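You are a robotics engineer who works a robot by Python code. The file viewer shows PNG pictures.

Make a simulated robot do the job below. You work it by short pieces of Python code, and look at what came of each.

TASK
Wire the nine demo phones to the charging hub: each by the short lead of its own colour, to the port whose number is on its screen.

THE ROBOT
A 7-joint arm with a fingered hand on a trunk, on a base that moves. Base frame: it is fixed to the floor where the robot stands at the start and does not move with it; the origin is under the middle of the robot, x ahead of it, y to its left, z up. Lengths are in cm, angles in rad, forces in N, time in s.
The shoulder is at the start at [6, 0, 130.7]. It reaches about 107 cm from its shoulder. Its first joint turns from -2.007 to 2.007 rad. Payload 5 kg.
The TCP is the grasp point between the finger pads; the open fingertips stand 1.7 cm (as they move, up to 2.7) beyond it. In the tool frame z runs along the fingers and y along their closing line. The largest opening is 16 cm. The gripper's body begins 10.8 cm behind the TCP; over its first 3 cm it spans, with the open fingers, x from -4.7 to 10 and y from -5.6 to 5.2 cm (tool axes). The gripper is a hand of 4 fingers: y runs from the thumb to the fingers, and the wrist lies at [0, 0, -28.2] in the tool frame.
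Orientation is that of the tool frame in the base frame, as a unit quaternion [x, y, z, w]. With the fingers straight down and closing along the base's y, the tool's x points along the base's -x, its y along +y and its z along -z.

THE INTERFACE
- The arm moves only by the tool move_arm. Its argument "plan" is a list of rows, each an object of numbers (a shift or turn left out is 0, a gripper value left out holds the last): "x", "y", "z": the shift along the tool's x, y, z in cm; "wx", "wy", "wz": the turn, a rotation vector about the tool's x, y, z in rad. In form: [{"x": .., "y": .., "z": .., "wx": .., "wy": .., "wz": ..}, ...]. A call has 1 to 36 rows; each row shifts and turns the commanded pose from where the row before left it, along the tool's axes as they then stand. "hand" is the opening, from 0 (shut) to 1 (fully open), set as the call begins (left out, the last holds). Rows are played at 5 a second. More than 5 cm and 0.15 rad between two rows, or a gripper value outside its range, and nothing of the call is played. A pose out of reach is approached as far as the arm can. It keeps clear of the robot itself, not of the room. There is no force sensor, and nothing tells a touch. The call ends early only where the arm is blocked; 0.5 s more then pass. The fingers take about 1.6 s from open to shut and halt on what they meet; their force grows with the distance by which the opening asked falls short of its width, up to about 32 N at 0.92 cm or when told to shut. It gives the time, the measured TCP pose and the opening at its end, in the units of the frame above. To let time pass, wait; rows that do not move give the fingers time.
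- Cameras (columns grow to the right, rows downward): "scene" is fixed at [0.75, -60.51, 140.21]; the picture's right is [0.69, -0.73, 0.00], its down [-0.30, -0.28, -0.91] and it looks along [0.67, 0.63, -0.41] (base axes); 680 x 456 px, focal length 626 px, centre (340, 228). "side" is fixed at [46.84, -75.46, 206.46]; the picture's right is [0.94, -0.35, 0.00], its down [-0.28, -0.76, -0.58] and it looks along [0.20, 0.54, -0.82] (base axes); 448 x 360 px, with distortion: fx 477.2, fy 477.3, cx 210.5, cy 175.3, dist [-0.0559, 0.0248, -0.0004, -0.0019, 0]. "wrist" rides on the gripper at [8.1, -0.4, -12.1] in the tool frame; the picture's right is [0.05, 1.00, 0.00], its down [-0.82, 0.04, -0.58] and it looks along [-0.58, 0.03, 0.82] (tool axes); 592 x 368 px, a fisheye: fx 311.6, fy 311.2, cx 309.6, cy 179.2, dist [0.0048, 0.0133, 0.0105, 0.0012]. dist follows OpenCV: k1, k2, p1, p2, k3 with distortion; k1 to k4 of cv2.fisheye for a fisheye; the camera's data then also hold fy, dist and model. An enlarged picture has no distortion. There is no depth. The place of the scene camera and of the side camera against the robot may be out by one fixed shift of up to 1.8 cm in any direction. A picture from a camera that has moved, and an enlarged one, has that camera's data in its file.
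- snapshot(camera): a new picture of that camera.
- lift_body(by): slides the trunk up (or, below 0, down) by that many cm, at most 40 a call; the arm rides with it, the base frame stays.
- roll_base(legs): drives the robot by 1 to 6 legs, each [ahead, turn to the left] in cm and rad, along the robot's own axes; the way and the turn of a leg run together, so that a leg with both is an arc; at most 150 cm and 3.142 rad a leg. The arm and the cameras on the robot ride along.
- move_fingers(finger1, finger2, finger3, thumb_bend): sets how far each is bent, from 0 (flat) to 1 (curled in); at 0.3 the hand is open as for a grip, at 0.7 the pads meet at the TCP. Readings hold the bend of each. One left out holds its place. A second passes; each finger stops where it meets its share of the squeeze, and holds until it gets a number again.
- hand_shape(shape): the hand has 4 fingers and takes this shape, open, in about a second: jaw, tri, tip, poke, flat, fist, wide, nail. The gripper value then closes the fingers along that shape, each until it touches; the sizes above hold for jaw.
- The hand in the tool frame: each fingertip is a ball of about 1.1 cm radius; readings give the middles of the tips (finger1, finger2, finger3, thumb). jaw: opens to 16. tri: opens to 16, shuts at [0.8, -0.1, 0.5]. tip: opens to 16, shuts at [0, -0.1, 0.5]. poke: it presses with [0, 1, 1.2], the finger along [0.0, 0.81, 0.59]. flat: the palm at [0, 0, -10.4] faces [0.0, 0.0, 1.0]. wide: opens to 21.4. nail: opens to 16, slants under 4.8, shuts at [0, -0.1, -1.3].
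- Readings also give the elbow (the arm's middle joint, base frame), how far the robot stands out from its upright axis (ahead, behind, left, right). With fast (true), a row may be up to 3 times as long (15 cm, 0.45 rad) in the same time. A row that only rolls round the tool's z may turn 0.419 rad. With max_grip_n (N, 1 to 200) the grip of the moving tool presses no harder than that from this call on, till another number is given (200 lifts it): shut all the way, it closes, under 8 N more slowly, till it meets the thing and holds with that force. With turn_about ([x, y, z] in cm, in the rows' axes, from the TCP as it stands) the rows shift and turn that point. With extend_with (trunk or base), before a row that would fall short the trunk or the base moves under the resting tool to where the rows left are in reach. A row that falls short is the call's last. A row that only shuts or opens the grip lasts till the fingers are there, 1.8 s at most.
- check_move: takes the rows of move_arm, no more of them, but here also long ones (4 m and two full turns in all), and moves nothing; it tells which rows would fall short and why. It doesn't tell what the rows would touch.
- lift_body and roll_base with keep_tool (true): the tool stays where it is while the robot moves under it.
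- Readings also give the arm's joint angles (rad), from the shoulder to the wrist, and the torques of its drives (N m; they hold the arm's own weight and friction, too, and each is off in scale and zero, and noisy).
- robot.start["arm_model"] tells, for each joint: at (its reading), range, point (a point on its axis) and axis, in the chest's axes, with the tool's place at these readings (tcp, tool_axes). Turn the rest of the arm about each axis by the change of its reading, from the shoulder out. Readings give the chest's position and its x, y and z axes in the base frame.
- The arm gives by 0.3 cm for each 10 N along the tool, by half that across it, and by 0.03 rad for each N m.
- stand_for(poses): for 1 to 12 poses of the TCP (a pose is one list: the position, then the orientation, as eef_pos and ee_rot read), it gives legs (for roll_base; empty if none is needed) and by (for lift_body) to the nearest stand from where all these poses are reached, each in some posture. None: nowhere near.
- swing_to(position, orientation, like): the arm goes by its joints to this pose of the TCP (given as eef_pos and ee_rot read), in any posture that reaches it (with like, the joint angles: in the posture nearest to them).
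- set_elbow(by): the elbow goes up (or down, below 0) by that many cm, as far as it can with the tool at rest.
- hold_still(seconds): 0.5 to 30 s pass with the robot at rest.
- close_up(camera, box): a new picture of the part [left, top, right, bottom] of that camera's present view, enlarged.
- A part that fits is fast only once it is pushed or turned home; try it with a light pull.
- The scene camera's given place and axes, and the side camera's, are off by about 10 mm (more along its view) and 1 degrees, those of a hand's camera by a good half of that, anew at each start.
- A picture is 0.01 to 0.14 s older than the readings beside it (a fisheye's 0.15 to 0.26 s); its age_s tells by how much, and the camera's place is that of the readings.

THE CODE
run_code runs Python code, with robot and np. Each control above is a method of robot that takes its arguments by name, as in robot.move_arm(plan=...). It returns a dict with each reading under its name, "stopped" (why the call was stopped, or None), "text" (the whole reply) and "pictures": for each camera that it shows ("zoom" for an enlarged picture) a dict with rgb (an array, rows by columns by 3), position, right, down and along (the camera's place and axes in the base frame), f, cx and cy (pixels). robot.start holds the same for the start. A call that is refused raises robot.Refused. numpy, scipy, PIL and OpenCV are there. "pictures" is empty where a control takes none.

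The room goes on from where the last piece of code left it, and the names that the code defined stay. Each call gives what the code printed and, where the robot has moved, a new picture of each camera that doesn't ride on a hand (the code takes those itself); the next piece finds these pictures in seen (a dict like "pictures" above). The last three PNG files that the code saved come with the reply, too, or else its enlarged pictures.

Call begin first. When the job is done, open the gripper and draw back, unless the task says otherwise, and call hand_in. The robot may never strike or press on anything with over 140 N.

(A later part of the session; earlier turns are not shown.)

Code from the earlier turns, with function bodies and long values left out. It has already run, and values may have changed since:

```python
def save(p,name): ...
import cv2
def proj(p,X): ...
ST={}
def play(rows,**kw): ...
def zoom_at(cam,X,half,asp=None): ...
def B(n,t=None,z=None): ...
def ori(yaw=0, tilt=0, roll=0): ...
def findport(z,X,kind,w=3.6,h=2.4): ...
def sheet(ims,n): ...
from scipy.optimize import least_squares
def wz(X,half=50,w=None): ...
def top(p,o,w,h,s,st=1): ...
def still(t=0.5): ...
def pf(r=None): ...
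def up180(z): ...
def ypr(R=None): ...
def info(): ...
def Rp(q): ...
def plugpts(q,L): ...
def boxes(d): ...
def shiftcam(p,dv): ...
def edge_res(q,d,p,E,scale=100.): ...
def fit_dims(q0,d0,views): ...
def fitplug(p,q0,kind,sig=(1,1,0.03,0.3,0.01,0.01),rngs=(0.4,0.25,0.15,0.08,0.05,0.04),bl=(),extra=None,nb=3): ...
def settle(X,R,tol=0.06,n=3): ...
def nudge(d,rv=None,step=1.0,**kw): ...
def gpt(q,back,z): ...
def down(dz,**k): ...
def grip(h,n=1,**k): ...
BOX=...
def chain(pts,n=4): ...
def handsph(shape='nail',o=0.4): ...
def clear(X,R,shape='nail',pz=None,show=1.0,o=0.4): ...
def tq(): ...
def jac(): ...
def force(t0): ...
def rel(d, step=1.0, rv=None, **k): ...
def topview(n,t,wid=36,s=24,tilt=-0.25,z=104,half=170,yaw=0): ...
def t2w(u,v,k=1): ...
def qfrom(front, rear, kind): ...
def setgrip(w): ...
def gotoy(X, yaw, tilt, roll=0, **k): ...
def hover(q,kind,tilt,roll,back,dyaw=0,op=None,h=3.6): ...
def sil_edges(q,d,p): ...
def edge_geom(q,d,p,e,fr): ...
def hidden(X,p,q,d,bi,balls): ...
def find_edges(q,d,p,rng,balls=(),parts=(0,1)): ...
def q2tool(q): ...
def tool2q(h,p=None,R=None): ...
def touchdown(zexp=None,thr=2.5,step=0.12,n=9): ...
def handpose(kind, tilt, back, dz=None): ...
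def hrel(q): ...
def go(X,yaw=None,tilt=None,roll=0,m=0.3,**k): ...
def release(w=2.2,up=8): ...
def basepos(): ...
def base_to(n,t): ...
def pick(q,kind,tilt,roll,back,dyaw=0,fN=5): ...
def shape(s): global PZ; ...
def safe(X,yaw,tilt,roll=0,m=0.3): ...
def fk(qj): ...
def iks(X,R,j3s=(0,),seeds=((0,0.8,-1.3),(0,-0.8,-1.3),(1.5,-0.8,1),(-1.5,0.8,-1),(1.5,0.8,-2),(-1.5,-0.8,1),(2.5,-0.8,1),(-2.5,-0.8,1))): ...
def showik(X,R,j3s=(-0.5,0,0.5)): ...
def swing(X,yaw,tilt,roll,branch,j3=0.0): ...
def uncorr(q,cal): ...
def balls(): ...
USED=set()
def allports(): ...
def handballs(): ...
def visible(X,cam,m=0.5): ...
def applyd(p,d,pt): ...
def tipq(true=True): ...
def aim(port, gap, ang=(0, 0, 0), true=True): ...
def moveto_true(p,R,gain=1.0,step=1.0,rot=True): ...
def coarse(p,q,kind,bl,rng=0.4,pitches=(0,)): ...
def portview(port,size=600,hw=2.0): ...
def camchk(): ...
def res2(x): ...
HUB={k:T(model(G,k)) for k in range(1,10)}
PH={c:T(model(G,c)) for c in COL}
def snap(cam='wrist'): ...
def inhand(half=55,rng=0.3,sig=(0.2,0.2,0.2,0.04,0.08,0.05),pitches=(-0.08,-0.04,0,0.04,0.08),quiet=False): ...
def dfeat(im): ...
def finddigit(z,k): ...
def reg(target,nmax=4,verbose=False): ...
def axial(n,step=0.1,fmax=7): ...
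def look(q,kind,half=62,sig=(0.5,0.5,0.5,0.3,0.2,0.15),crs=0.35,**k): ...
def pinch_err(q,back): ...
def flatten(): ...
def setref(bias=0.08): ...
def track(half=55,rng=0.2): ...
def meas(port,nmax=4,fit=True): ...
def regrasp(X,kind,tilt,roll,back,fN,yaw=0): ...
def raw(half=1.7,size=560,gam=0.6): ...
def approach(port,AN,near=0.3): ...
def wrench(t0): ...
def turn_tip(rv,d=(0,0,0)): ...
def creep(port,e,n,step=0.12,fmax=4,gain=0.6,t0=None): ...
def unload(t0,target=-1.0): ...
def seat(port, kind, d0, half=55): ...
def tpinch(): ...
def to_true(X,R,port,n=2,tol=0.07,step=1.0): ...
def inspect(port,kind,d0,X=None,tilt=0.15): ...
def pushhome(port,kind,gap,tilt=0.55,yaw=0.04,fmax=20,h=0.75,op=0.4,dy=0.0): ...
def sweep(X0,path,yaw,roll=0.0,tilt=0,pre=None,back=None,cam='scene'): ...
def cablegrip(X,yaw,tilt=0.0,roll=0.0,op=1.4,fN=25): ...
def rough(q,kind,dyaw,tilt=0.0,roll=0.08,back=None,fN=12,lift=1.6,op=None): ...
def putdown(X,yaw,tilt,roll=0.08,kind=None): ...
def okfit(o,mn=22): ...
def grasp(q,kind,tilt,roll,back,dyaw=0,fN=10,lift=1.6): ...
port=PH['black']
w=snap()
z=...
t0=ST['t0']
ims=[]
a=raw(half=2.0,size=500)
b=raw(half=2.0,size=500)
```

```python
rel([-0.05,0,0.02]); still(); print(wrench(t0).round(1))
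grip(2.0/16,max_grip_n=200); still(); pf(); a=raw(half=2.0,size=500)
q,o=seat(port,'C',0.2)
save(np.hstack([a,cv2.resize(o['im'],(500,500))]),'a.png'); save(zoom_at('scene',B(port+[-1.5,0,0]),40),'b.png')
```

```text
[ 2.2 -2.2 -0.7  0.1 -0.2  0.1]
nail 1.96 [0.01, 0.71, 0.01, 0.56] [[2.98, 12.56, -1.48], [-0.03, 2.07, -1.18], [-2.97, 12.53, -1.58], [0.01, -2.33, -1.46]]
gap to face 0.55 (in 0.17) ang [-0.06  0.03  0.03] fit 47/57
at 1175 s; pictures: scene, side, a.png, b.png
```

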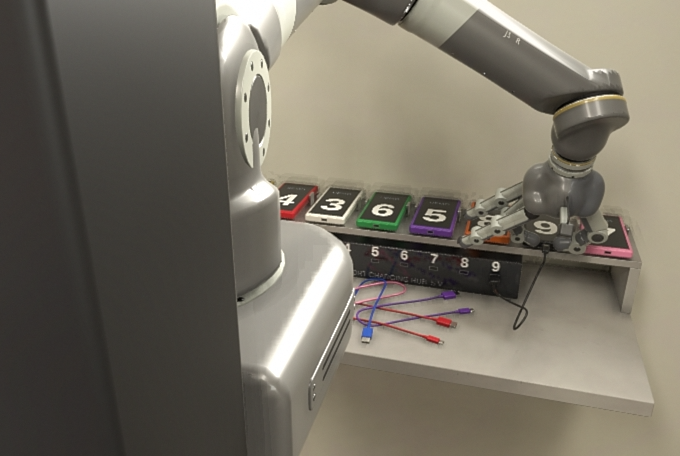

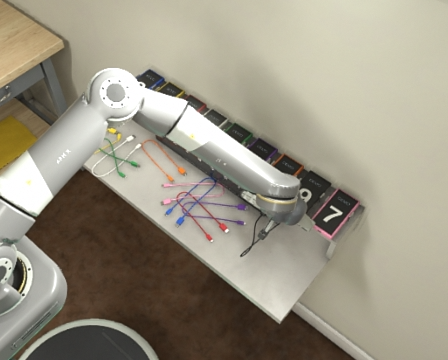

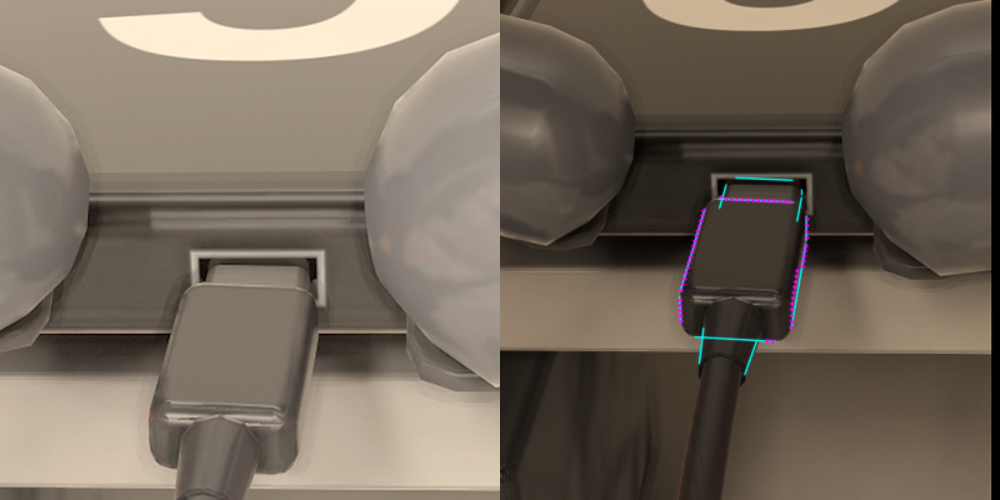

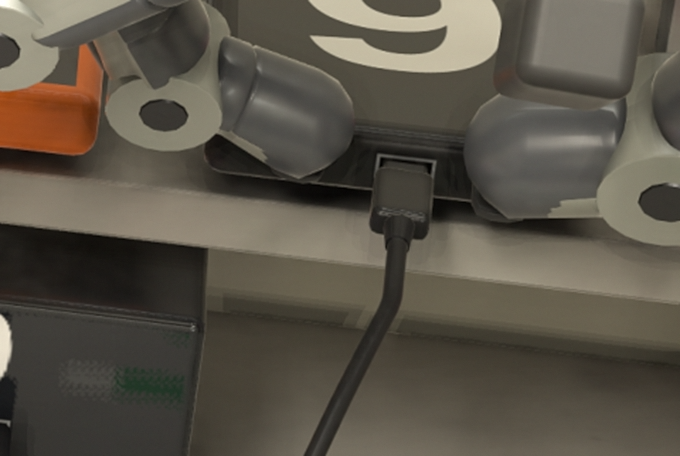

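```python
def padgrip(port,kind,q,back=1.45,tilt=0.65,fN=32,dz=0.0):
    R=ori(0.05,tilt,0.06); X=q[:3]-back*Rp(q)[:,0]+[0,0.13,dz]
    print('clear',clear(X+[port[0]-q[0],0,0],R,o=0.2,show=0.6))
    X0=tpinch(); to_true(X+[-0.3,0,1.0],R,port,n=1,step=1); to_true(X,R,port,n=3,tol=0.05,step=0.6); print('at',(tpinch()-X).round(2)); a=raw(half=2.2,size=400)
    t0=tq(); grip(0.0,max_grip_n=8); still(0.8); play([{}]*2,max_grip_n=fN); still(); pf(); reg(port,nmax=3); print('F',wrench(t0).round(1),(tpinch()-X).round(2)); ST['t0']=t0
    return np.hstack([a,raw(half=2.2,size=400)])
im=padgrip(port,'C',q); save(im,'a.png'); save(zoom_at('scene',B(port+[-1.5,0,0]),60),'b.png')
```

```text
clear [('f2', 'phones', 0.39), ('th', 'phones', 0.12)]
at [-0.02 -0.05 -0.47]
nail 0.45 [0.27, 0.74, 0.18, 0.87] [[2.98, 9.47, 0.38], [-0.06, 1.03, -1.32], [-3.03, 10.65, 0.02], [0.04, -1.57, -1.56]]
F [ 0.6 -0.   3.7  0.1 -0.2 -0.2] [-0.04 -0.02  0.08]
at 1184 s; pictures: scene, side, a.png, b.png
```

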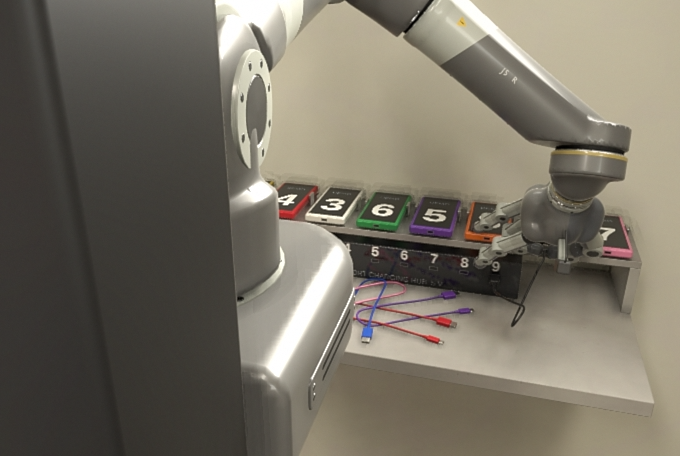

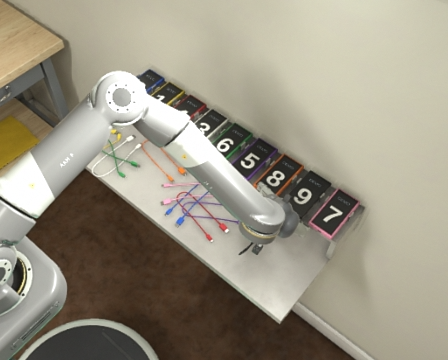

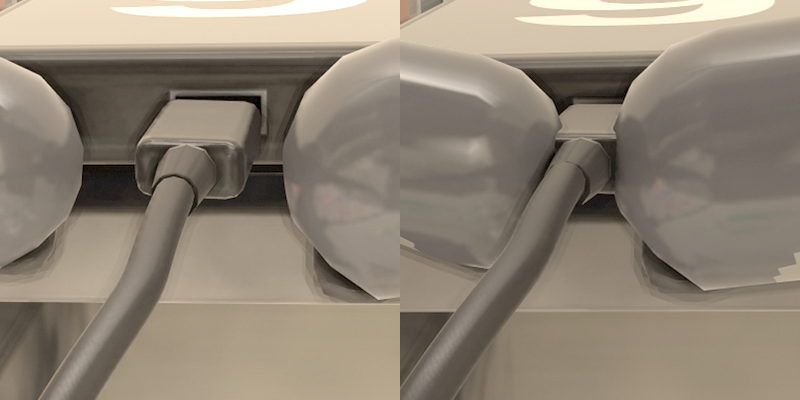

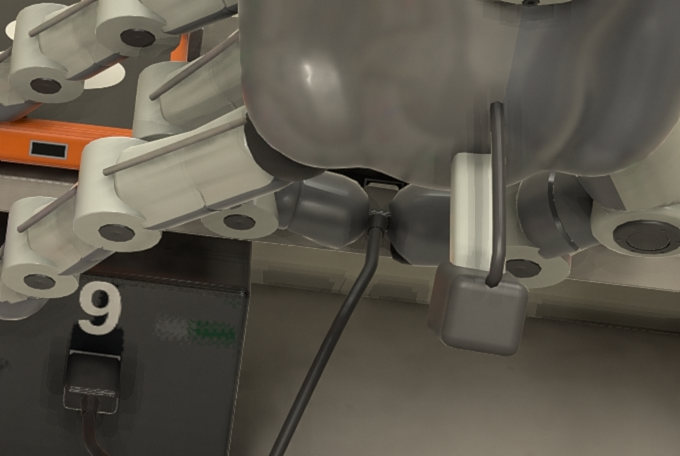

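```python
flatten(); still(); t0=ST['t0']; reg(port,nmax=4,verbose=True); print(wrench(t0).round(1),(tpinch()-port).round(2)); ims=[raw(half=1.8,size=350)]
def padpush(port,t0,n=10,fmax=14,step=0.12,z0=0.0,y0=0.13):
    ims=[]
    for i in range(n):
        e=tpinch()-port-[0,y0,z0]; rel([step,np.clip(-0.3*e[1],-.04,.04),np.clip(-0.3*e[2],-.04,.04)]); still(); f=wrench(t0); reg(port,nmax=4); print('F',f.round(1),(tpinch()-port).round(2),ST['nobs'],'%.3f'%ST['rms']); ims.append(raw(half=1.8,size=350))
        if f[0]<-fmax: break
    return ims
ims+=padpush(port,t0,n=7,fmax=12)
save(sheet(ims,4),'a.png')
```

```text
fingers 12.98 [0.0, 0.74, 0.0, 0.87] [[3.03, 12.62, -1.56], [-0.07, 1.12, -1.3], [-3.1, 12.61, -1.73], [0.04, -1.57, -1.56]]
reg [('d', 9), 'orange', 'pink', ('d', 8)] d [-0.042  0.109 -0.073] [ 0.106  0.335 -0.091] rms 0.00463873850884886
[ 0.6 -1.3 -0.1 -0.   0.1 -0.1] [-2.04  0.19 -0.09]
F [-1.1 -1.8 -1.2  0.2  0.2  0.1] [-2.02  0.17 -0.04] 4 0.005
F [-4.  -1.4 -0.9  0.2  0.2  0. ] [-2.    0.17 -0.06] 4 0.005
F [-6.1 -0.6 -0.6 -0.1  0.1 -0.1] [-1.98  0.17 -0.08] 4 0.005
F [-7.4 -0.9 -1.3  0.2  0.2  0.1] [-1.9   0.15 -0.03] 4 0.003
F [-8.5  0.  -1.2  0.   0.1  0.1] [-1.86  0.14 -0.06] 4 0.005
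F [-11.6   0.6  -1.    0.   -0.1  -0. ] [-1.78  0.13 -0.08] 4 0.003
F [-11.6  -0.9  -1.9   0.2   0.1   0.2] [-1.72  0.13 -0.03] 4 0.004
at 1193 s; pictures: scene, side, a.png
```

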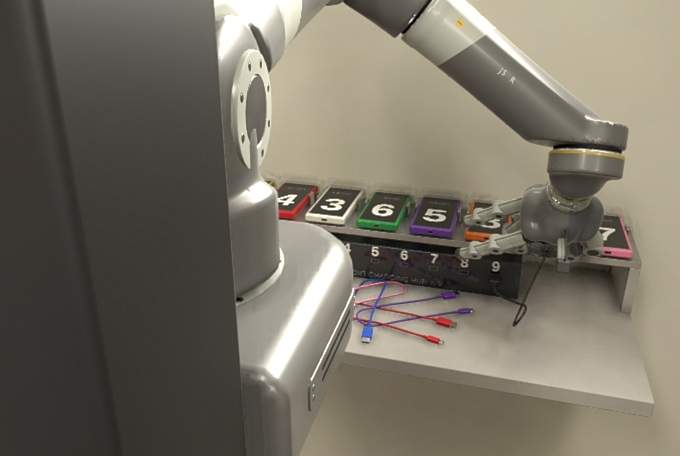

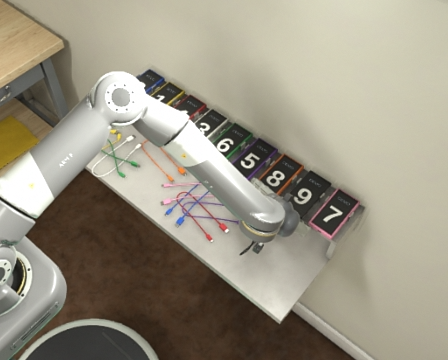

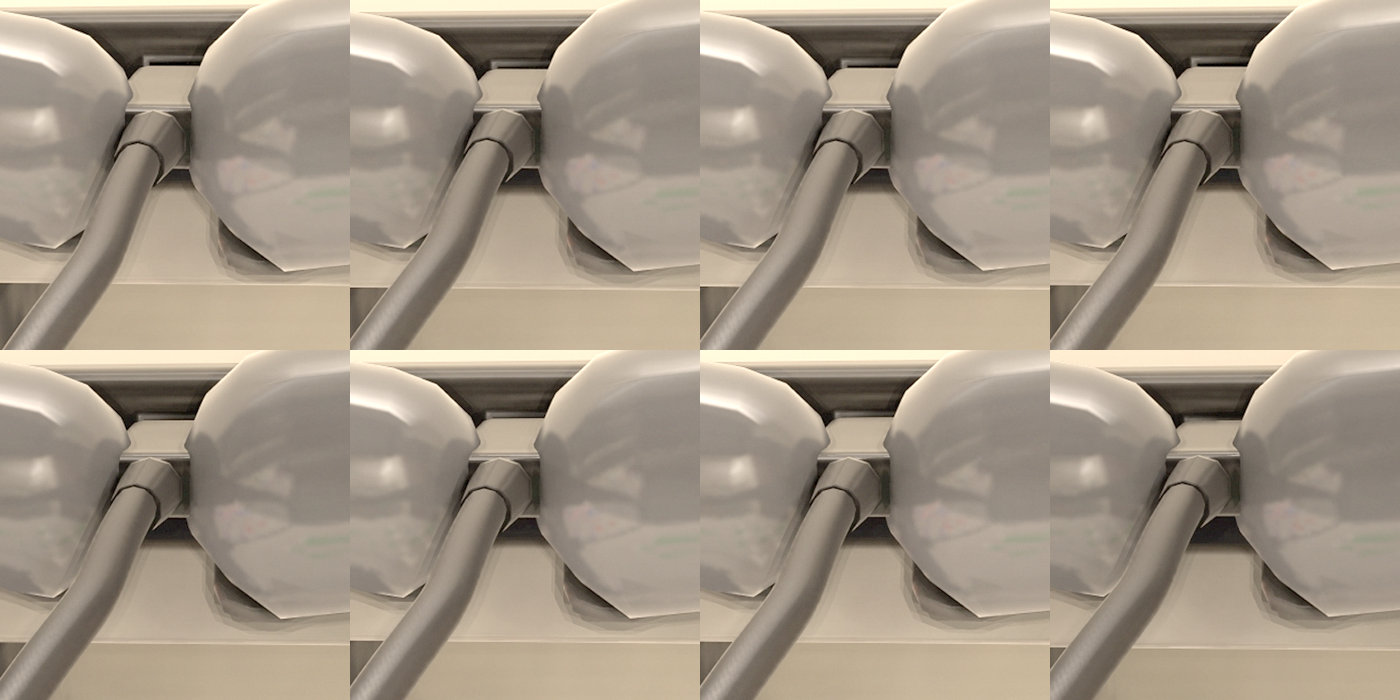

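```python
ims=padpush(port,t0,n=8,fmax=19,z0=-0.05)
save(sheet(ims,4),'a.png')
```

```text
F [-11.9  -0.8  -1.5   0.3   0.2   0.2] [-1.69  0.13 -0.07] 4 0.004
F [-9.3 -0.3 -1.6  0.1  0.   0.1] [-1.39  0.1  -0.11] 4 0.004
F [-10.4  -0.4  -2.2   0.1  -0.    0.1] [-1.38  0.09 -0.06] 4 0.004
F [-12.8  -0.4  -2.5   0.1   0.    0.1] [-1.31  0.05 -0.03] 4 0.005
F [-13.7  -1.8  -2.9   0.3   0.1   0.3] [-1.28  0.05 -0.05] 4 0.004
F [-14.8  -2.1  -3.1   0.4   0.4   0.3] [-1.26  0.04 -0.05] 4 0.005
F [-16.4  -3.7  -3.1   0.3   0.2   0.3] [-1.26  0.05 -0.05] 4 0.005
F [-18.6  -3.   -4.1   0.4   0.2   0.3] [-1.23  0.04 -0.06] 4 0.005
at 1201 s; pictures: scene, side, a.png
```

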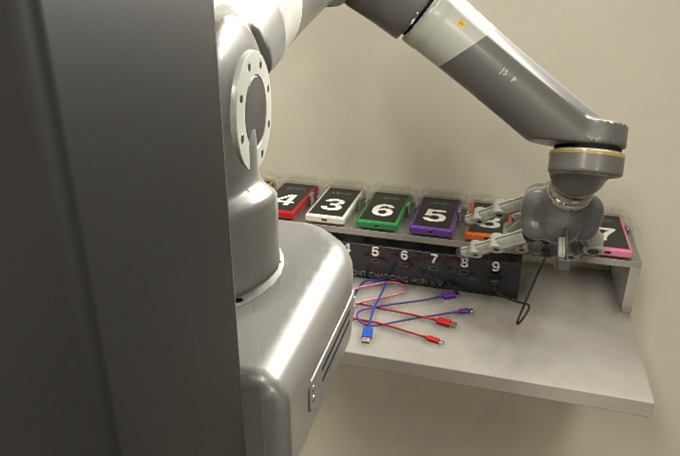

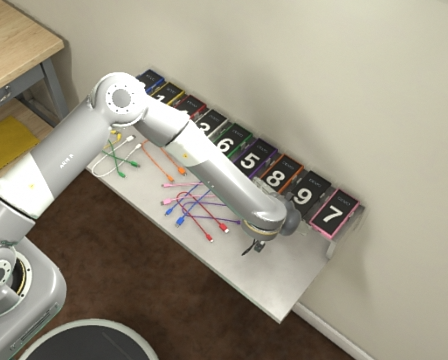

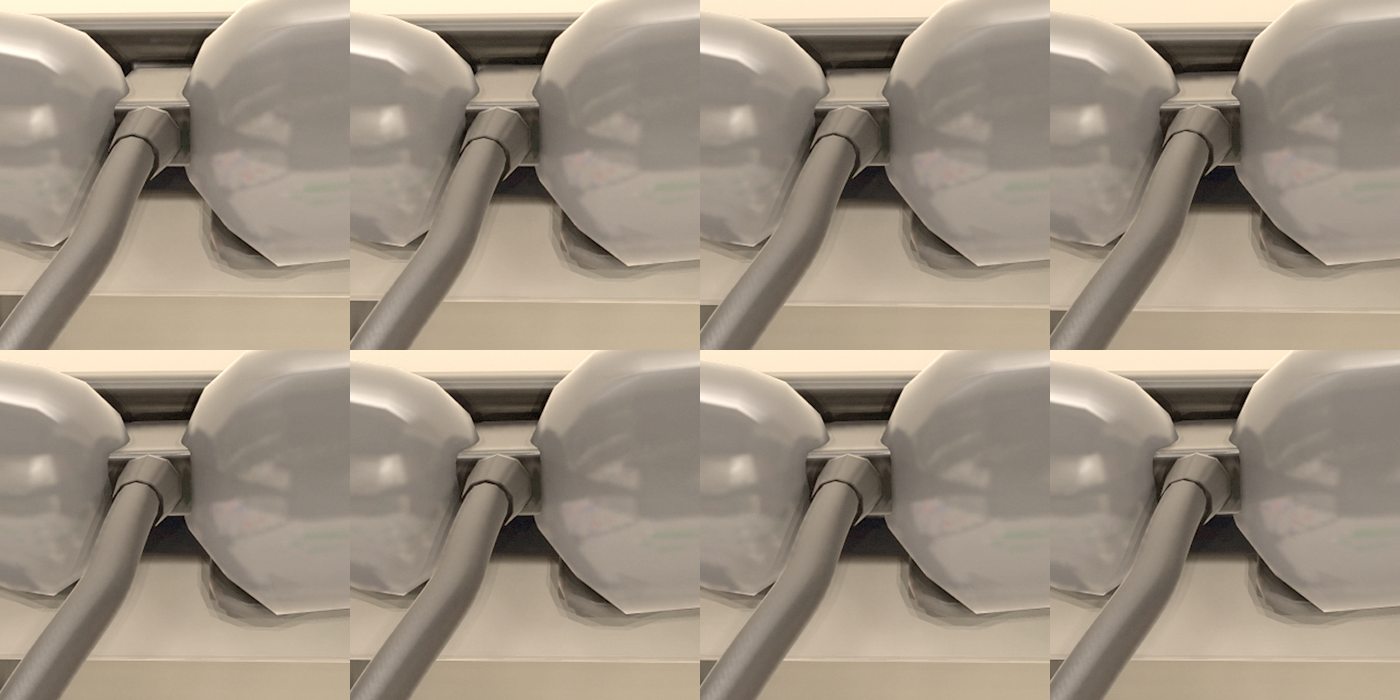

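```python
unload(t0); reg(port,nmax=3); a=tpinch()-port
for i in range(2): rel([-0.1,0,0]); still()
reg(port,nmax=3); print('pull',wrench(t0).round(1),(tpinch()-port).round(2),a.round(2))
rel([0.2,0,0]); still(); grip(2.2/16,max_grip_n=200); still(); rel([-0.5,0,2.5],0.8); still()
im=inspect(port,'C',0.72); USED.add('black'); save(im,'a.png')
```

```text
unloaded [-3.3 -1.4 -0.3 -0.  -0.1  0. ]
pull [ 1.7 -1.7  0.1 -0.1 -0.  -0. ] [-1.39  0.06 -0.07] [-1.33  0.04 -0.07]
gap to face 0.07 (in 0.65) ang [-0.   -0.02 -0.  ] fit 46/46
at 1213 s; pictures: scene, side, a.png
```

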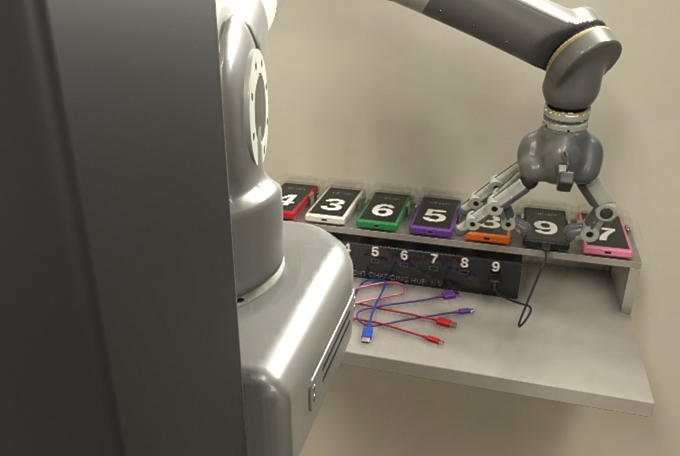

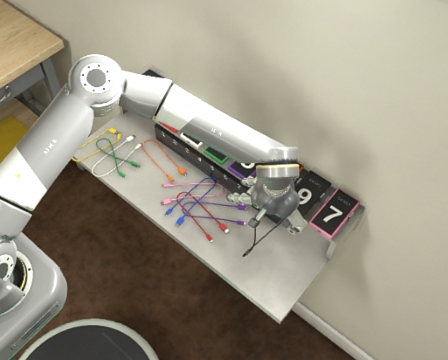

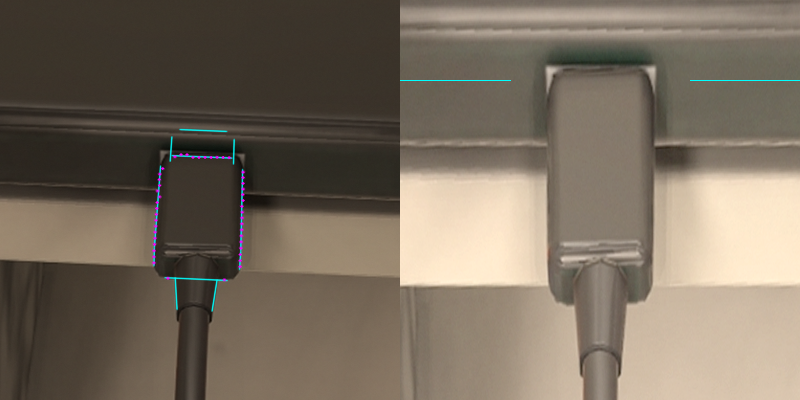

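```python
def addplug(key):
    if isinstance(key,str): p=PH[key]; BOX['C'+key]=(list(p+[-2.65,-0.53,-0.29]),list(p+[0,0.53,0.29]))
    else: p=HUB[key]; BOX['A%d'%key]=(list(p+[-2.95,-0.76,-0.38]),list(p+[0,0.76,0.38]))
    USED.add(key)
addplug(9); addplug('black')
go([54,-58,108],0,-0.1,0); robot.set_elbow(by=30); still(); setgrip(14)
im1=topview(54,-43,wid=42,s=24,z=106,half=190); T1=ST['top']
im2=topview(54,-10,wid=42,s=24,z=106,half=190); T2=ST['top']
save(im1,'a.png'); save(im2,'b.png'); info()
```

```text
pinch [ 53.945  -9.829 105.901] yaw,tilt,roll [ 0.006 -0.251  0.005] j [-0.623, 0.796, -0.358, 1.559, -2.396, -1.295, 2.056] t 1222.9
at 1223 s; pictures: scene, side, a.png, b.png
```

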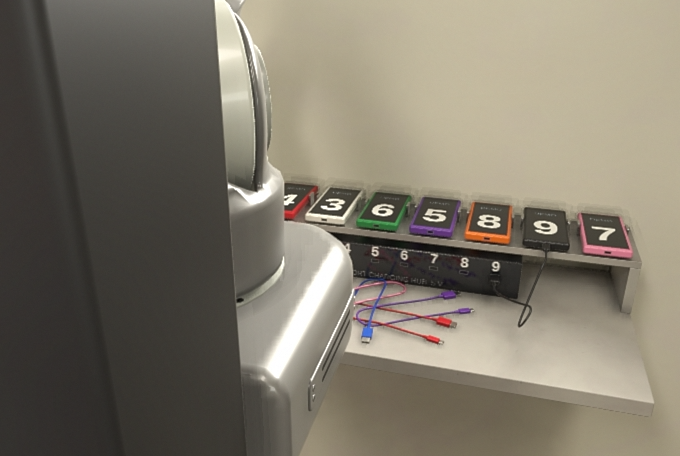

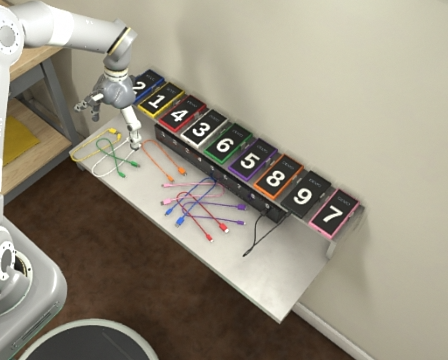

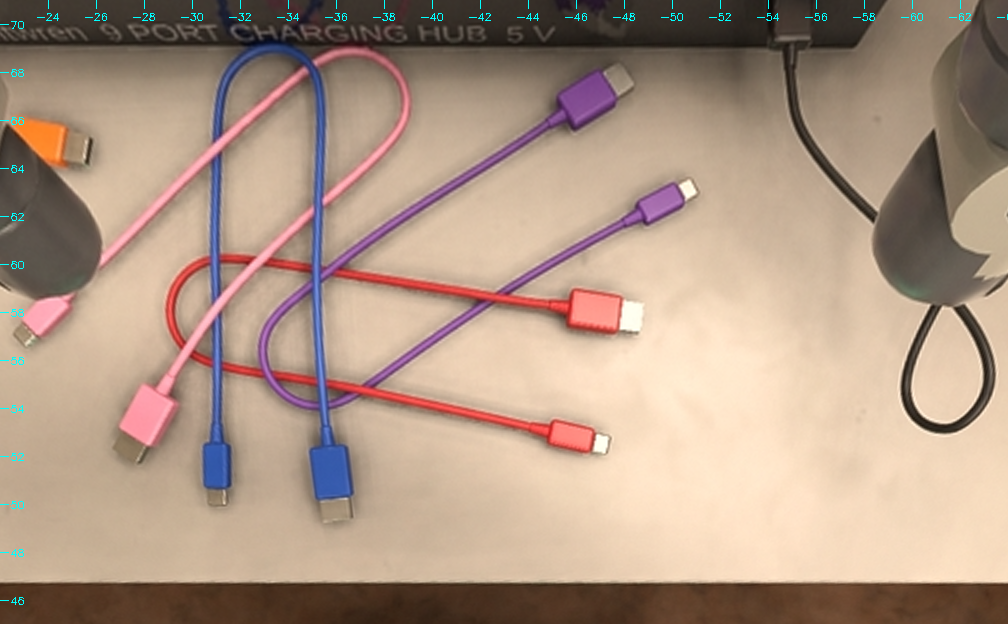

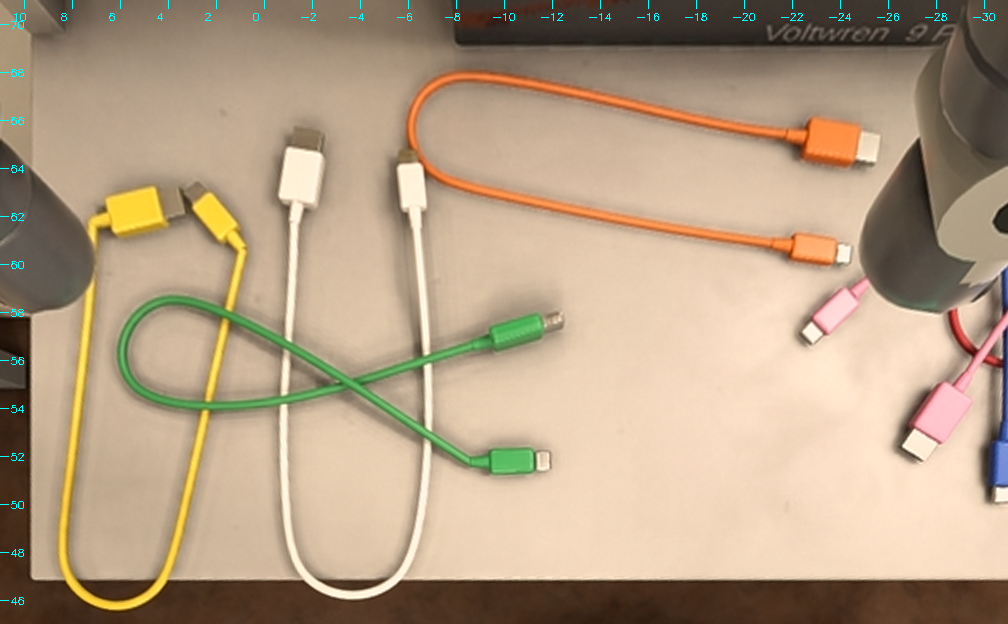

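```python
ST['top']=T1; ST['yaw']=0; q=qfrom((337,521),(329,446),'A'); print(q); q[3]=q[3]%(2*np.pi)
setgrip(2.2); go([50,-36,100],0,0.1,0.05)
im=rough(q,'A',-np.pi,tilt=0.15,roll=0.08,fN=14); ST['yaw']=ypr()[0]
ims=[]
def sv(X=(58,-40,90),half=130): return zoom_at('side',B(X),half)['rgb']
for X in ([54,-38,97],[58,-39,107],[60,-38,116]):
    go(X,0,0.15,0.0,step=1.3); still(); ims.append(zoom_at('scene',B([60,-42,95]),170)['rgb'])
ims.append(cv2.resize(snap()['rgb'],ims[0].shape[1::-1]))
save(im,'a.png'); save(sheet(ims,2),'b.png'); info()
```

```text
[ 50.233 -35.941  85.475  -3.035  -0.03    0.   ]
clearance []
plug [ 50.37 -35.85  85.3    3.25  -0.04  -0.03] fit 114/121 balls [-1.25 -2.24  3.24] [-1.17  2.23  3.28]
plug [ 50.58 -35.9   85.17   3.25  -0.07  -0.02] fit 113/132 balls [-1.05 -2.15  2.  ] [-1.03  2.31  1.99]
plug [ 50.52 -35.92  85.05   3.24  -0.14  -0.01] fit 118/134 balls [-1.36 -2.24  2.  ] [-1.39  2.23  1.92]
touch [ 51.647 -35.805  86.425] [ 0.307 -0.098  3.41 ]
nail 0.67 [0.17, 0.73, 0.26, 0.59] [[2.97, 10.34, 0.06], [-0.01, 1.36, -1.06], [-2.94, 9.51, 0.48], [0.03, -1.68, -1.35]]
pinch [ 59.937 -38.049 116.186] yaw,tilt,roll [-0.002  0.149 -0.006] j [-0.38, 0.48, -0.607, 1.841, -2.499, -0.915, 1.41] t 1254.4
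at 1255 s; pictures: scene, side, a.png, b.png
```

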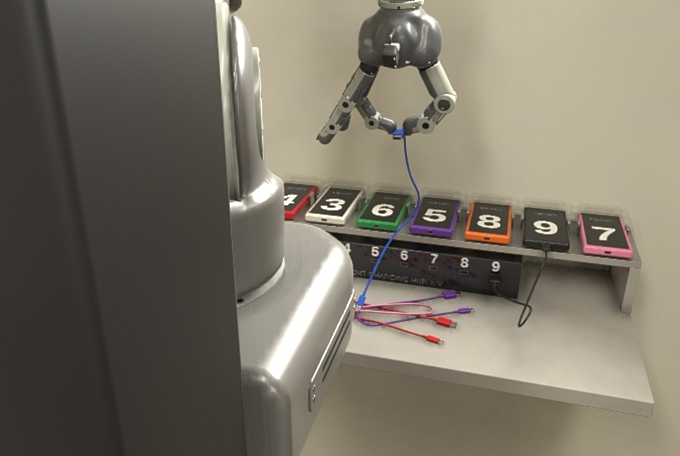

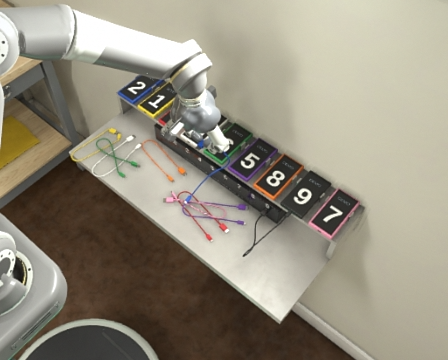

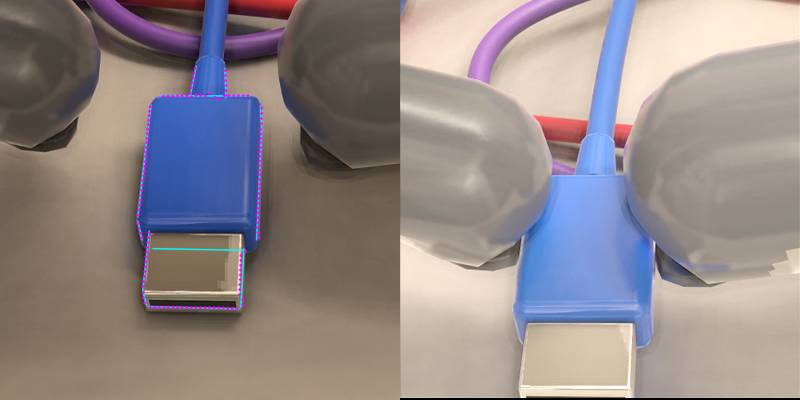

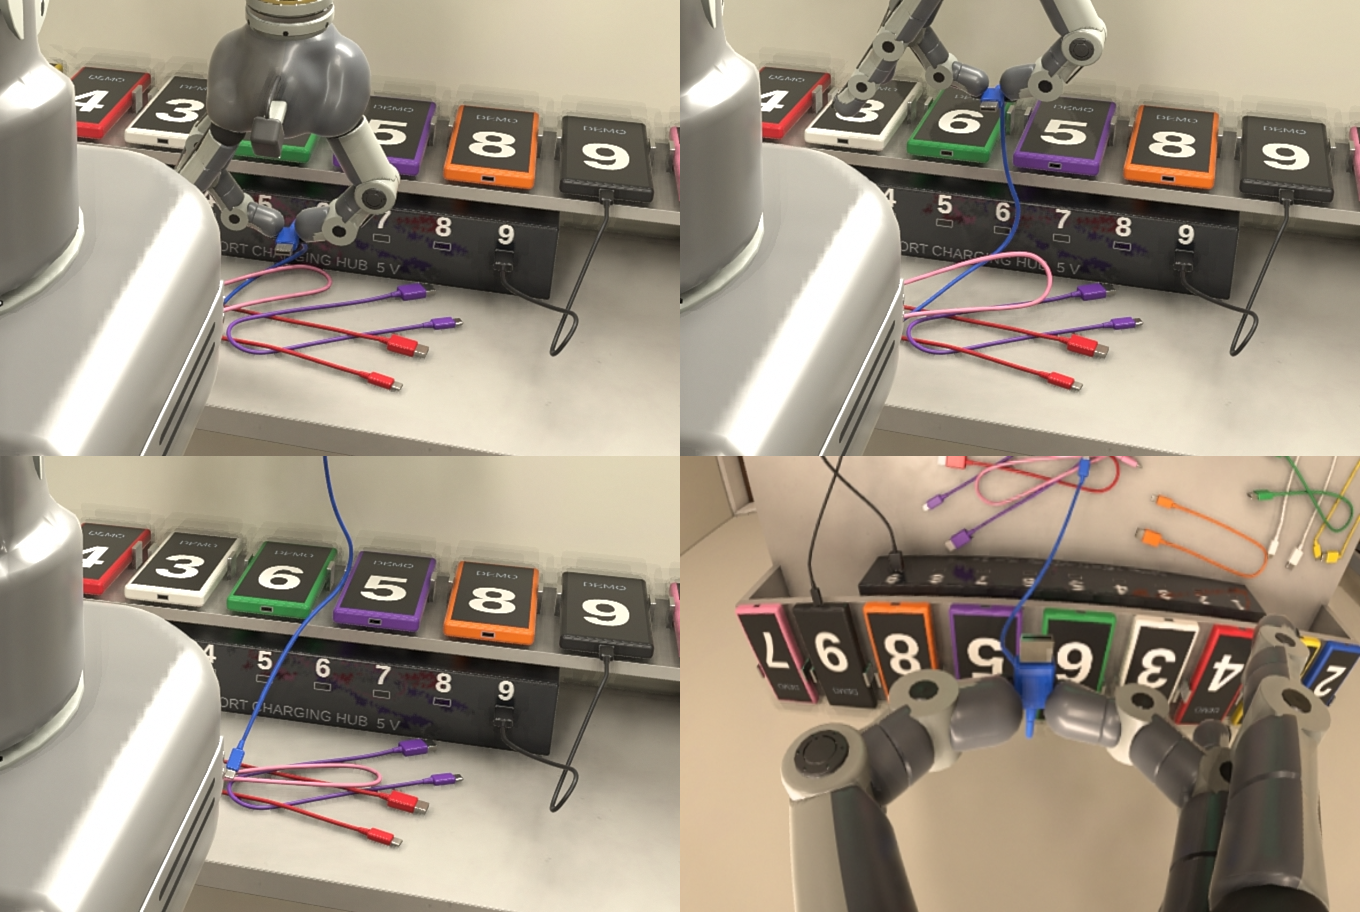

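```python
go([58,-38,130],0,0.15,0,step=2); go([55,-69,130],0,0.15,0,step=2); still(1.5); go([55,-69,121],0,0.15,0,step=1.5); still(1.5)
save(np.hstack([zoom_at('scene',B([56,-62,100]),200)['rgb'],cv2.resize(snap()['rgb'],(680,456))]),'a.png'); info()
```

```text
pinch [ 55.115 -69.203 121.051] yaw,tilt,roll [0.007 0.154 0.002] j [0.197, 0.606, -0.681, 1.536, -2.25, -1.244, 0.902] t 1267.1
at 1267 s; pictures: scene, side, a.png
```

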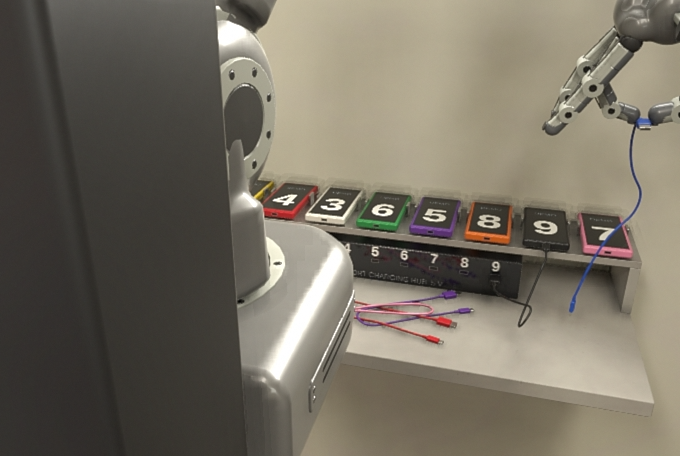

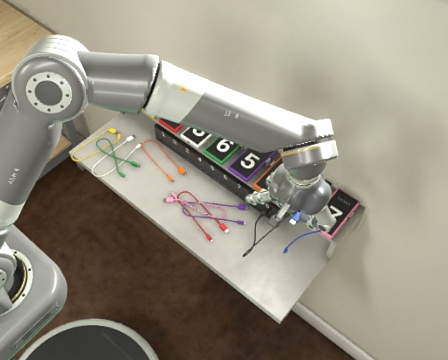

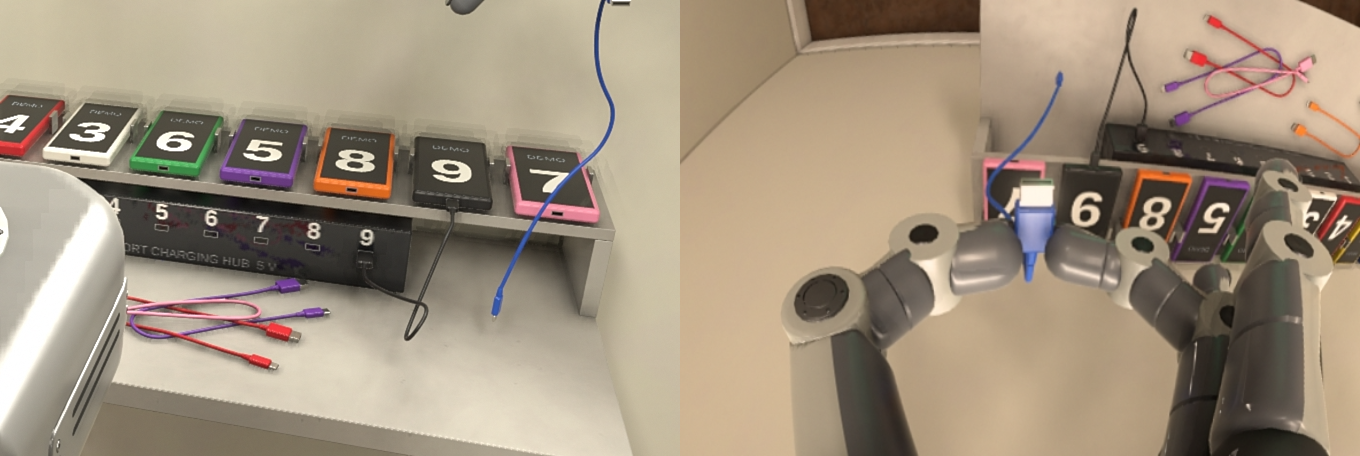

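```python
def tri(obs,X0=(58,-40,92)):
    r=least_squares(lambda X:np.concatenate([proj(p,B(X))[0]-np.array(uv) for p,uv in obs]),np.array(X0,float)); return r.x.round(1),np.abs(r.fun).max().round(1)
w=snap(); sc=seen['scene']; sd=seen['side']; k=592/680; kv=368/456
W2=lambda u,v:((u-680)*k,v*kv)
print('C',tri([(sc,(571,309)),(sd,(286,251)),(w,W2(1060,74))]))
print('bulge',tri([(sc,(640,192)),(w,W2(990,185))]))
print('black apex',tri([(sc,(521,326)),(sd,(244,255)),(w,W2(1134,9))]))
```

```text
C (array([ 60.9, -66.1,  90.1]), np.float64(3.7))
bulge (array([ 61.1, -72.2, 109.7]), np.float64(3.9))
black apex (array([ 52.3, -58.8,  91.2]), np.float64(3.7))
at 1267 s; pictures: none, as the robot has not moved
```

```python
ims=[]
def shot(X=(57,-64,92),half=150): still(); ims.append(zoom_at('scene',B(X),half)['rgb'])
go([47.5,-69,120],0,0.15,0,step=1); still(1); go([47.5,-69,115.5],0,0.15,0,step=1); shot()
go([56,-68.5,112.5],0,0.15,0,step=1); go([61,-68.5,107],0,0.15,0,step=1); shot()
go([58,-69.5,100],0,0.15,0,step=1); shot()
go([54,-70,94],0,0.15,0.05,step=1); shot()
save(sheet(ims,2),'a.png')
```

```text
at 1283 s; pictures: scene, side, a.png
```

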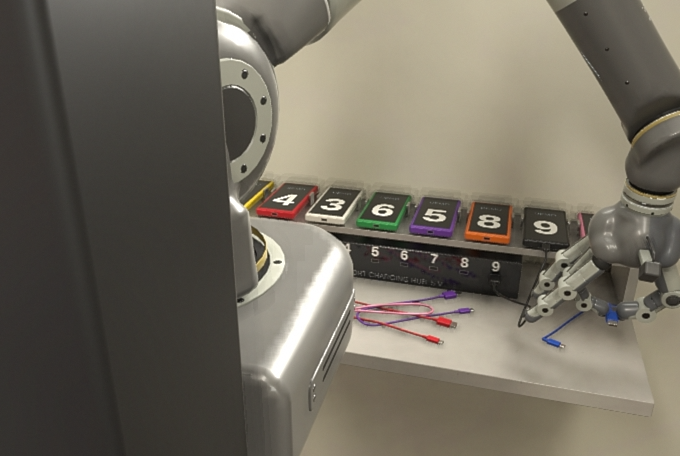

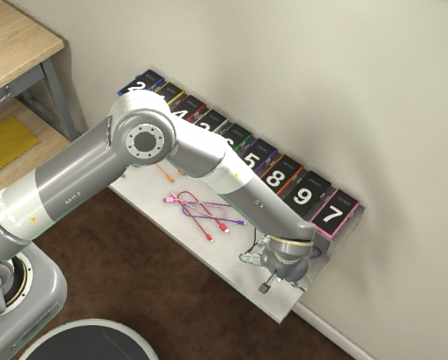

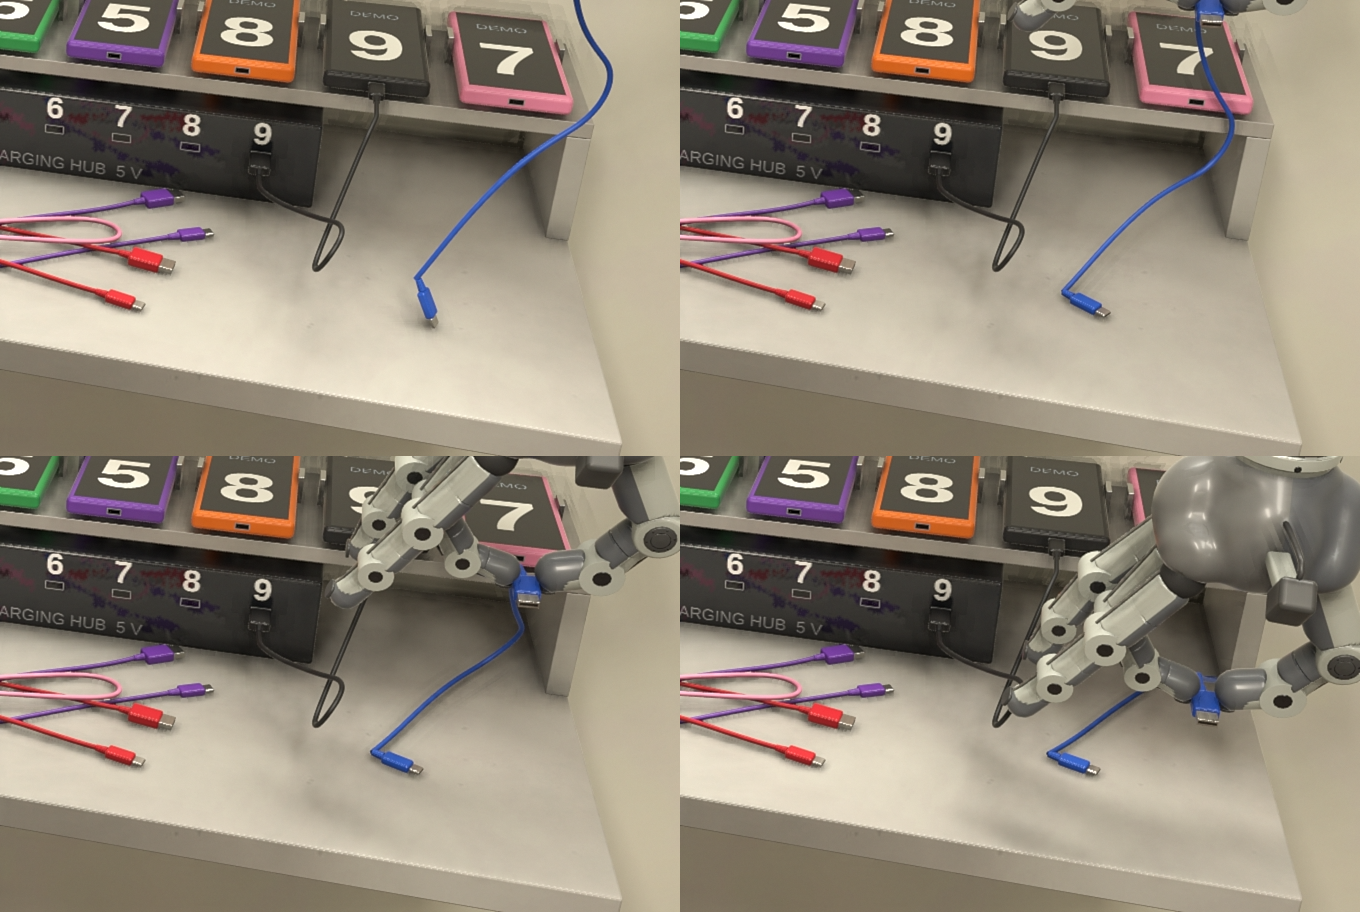

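```python
go([53,-69,93],0.6,0.15,0.08,step=1); q=putdown([52.5,-68.5],0.6,0.15)
go([50,-66,102],0.6,0,0); go([50,-60,108],0,-0.1,0); setgrip(14)
im1=topview(54,-62,wid=32,s=22,z=106,half=160)
im2=topview(54,-37,wid=40,s=24,z=106,half=190); T1=ST['top']
save(im1,'a.png'); save(im2,'b.png'); info()
```

```text
touch [ 52.524 -68.514  86.454] [0.697 0.249 3.383]
pinch [ 54.267 -36.988 106.14 ] yaw,tilt,roll [-0.005 -0.253 -0.003] j [-0.412, 0.798, -0.677, 1.714, -2.302, -1.278, 1.489] t 1303.7
at 1304 s; pictures: scene, side, a.png, b.png
```

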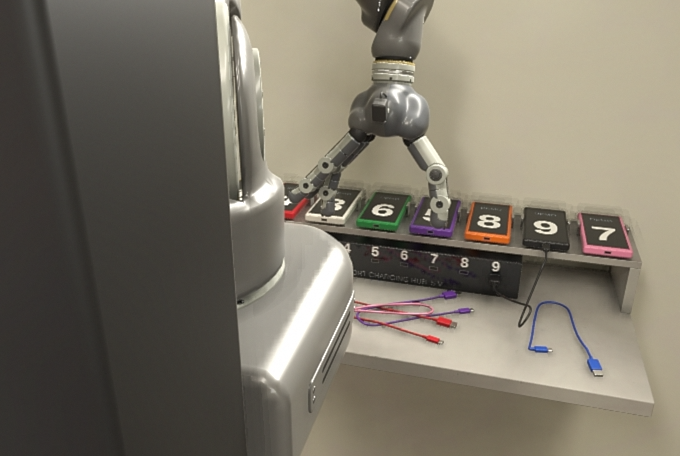

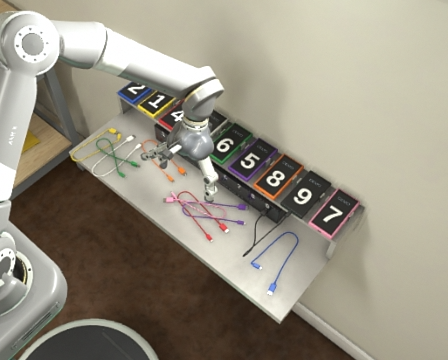

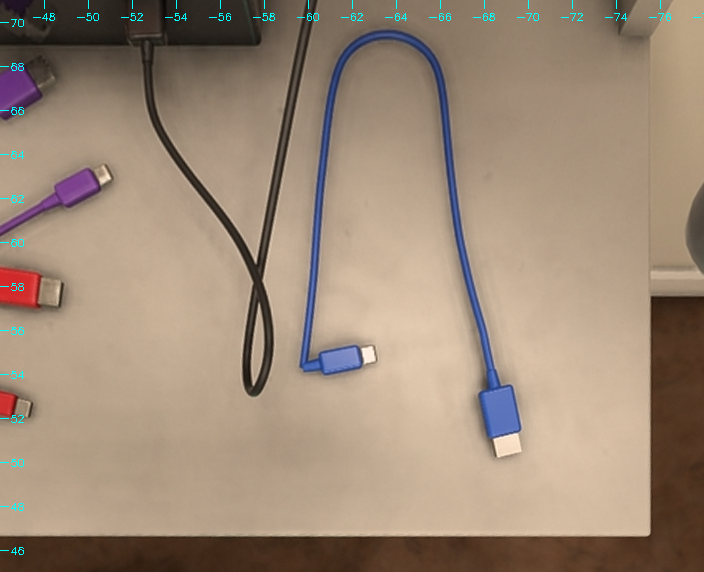

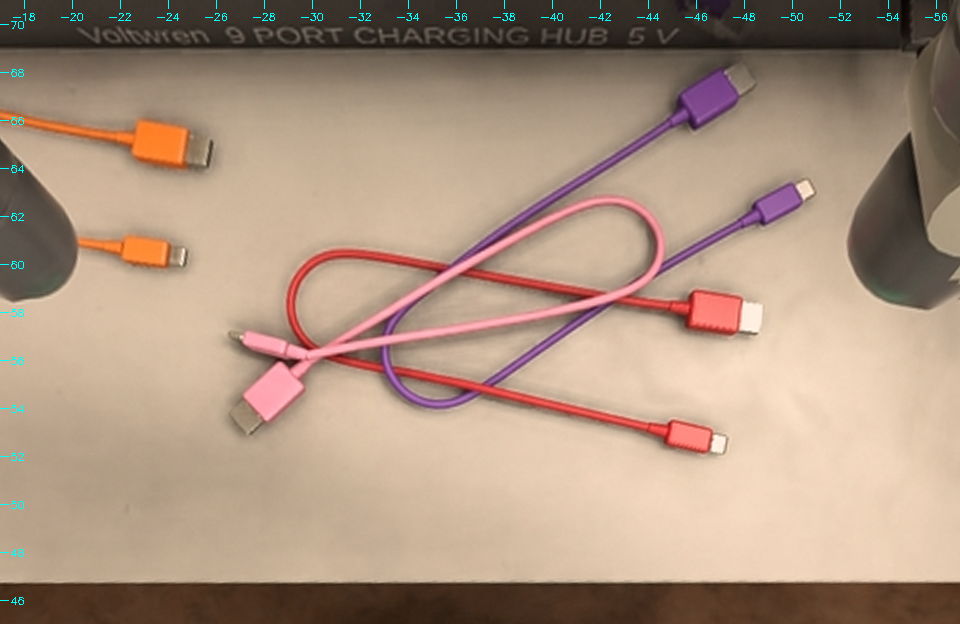

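```python
setgrip(1.4); go([56,-10,102],0,0.2,0)
R=ori(0.05,0.35,0.06)
for z in (86.5,88,92): print(z,clear([65.6,-6.2,z],R,show=0.8,o=0.3))
go([63,-6.2,92],0.05,0.35,0.06); go([65.5,-6.2,88.5],0.05,0.35,0.06,step=1.5); still(); z=wz([65.8,-6.2,85.3],90)
save(top(z,[65,-6.2,85.3],10,8,70,1),'a.png'); info()
```

```text
86.5 [('f2', 'table', 0.34), ('th', 'table', 0.08), ('f1', 'table', 0.13)]
88 []
92 [('f3', 'phones', 0.59)]
pinch [65.462 -6.309 88.582] yaw,tilt,roll [0.057 0.353 0.067] j [-0.674, 1.089, -0.337, 1.599, -2.131, -0.253, 1.269] t 1311.6
at 1312 s; pictures: scene, side, a.png
```

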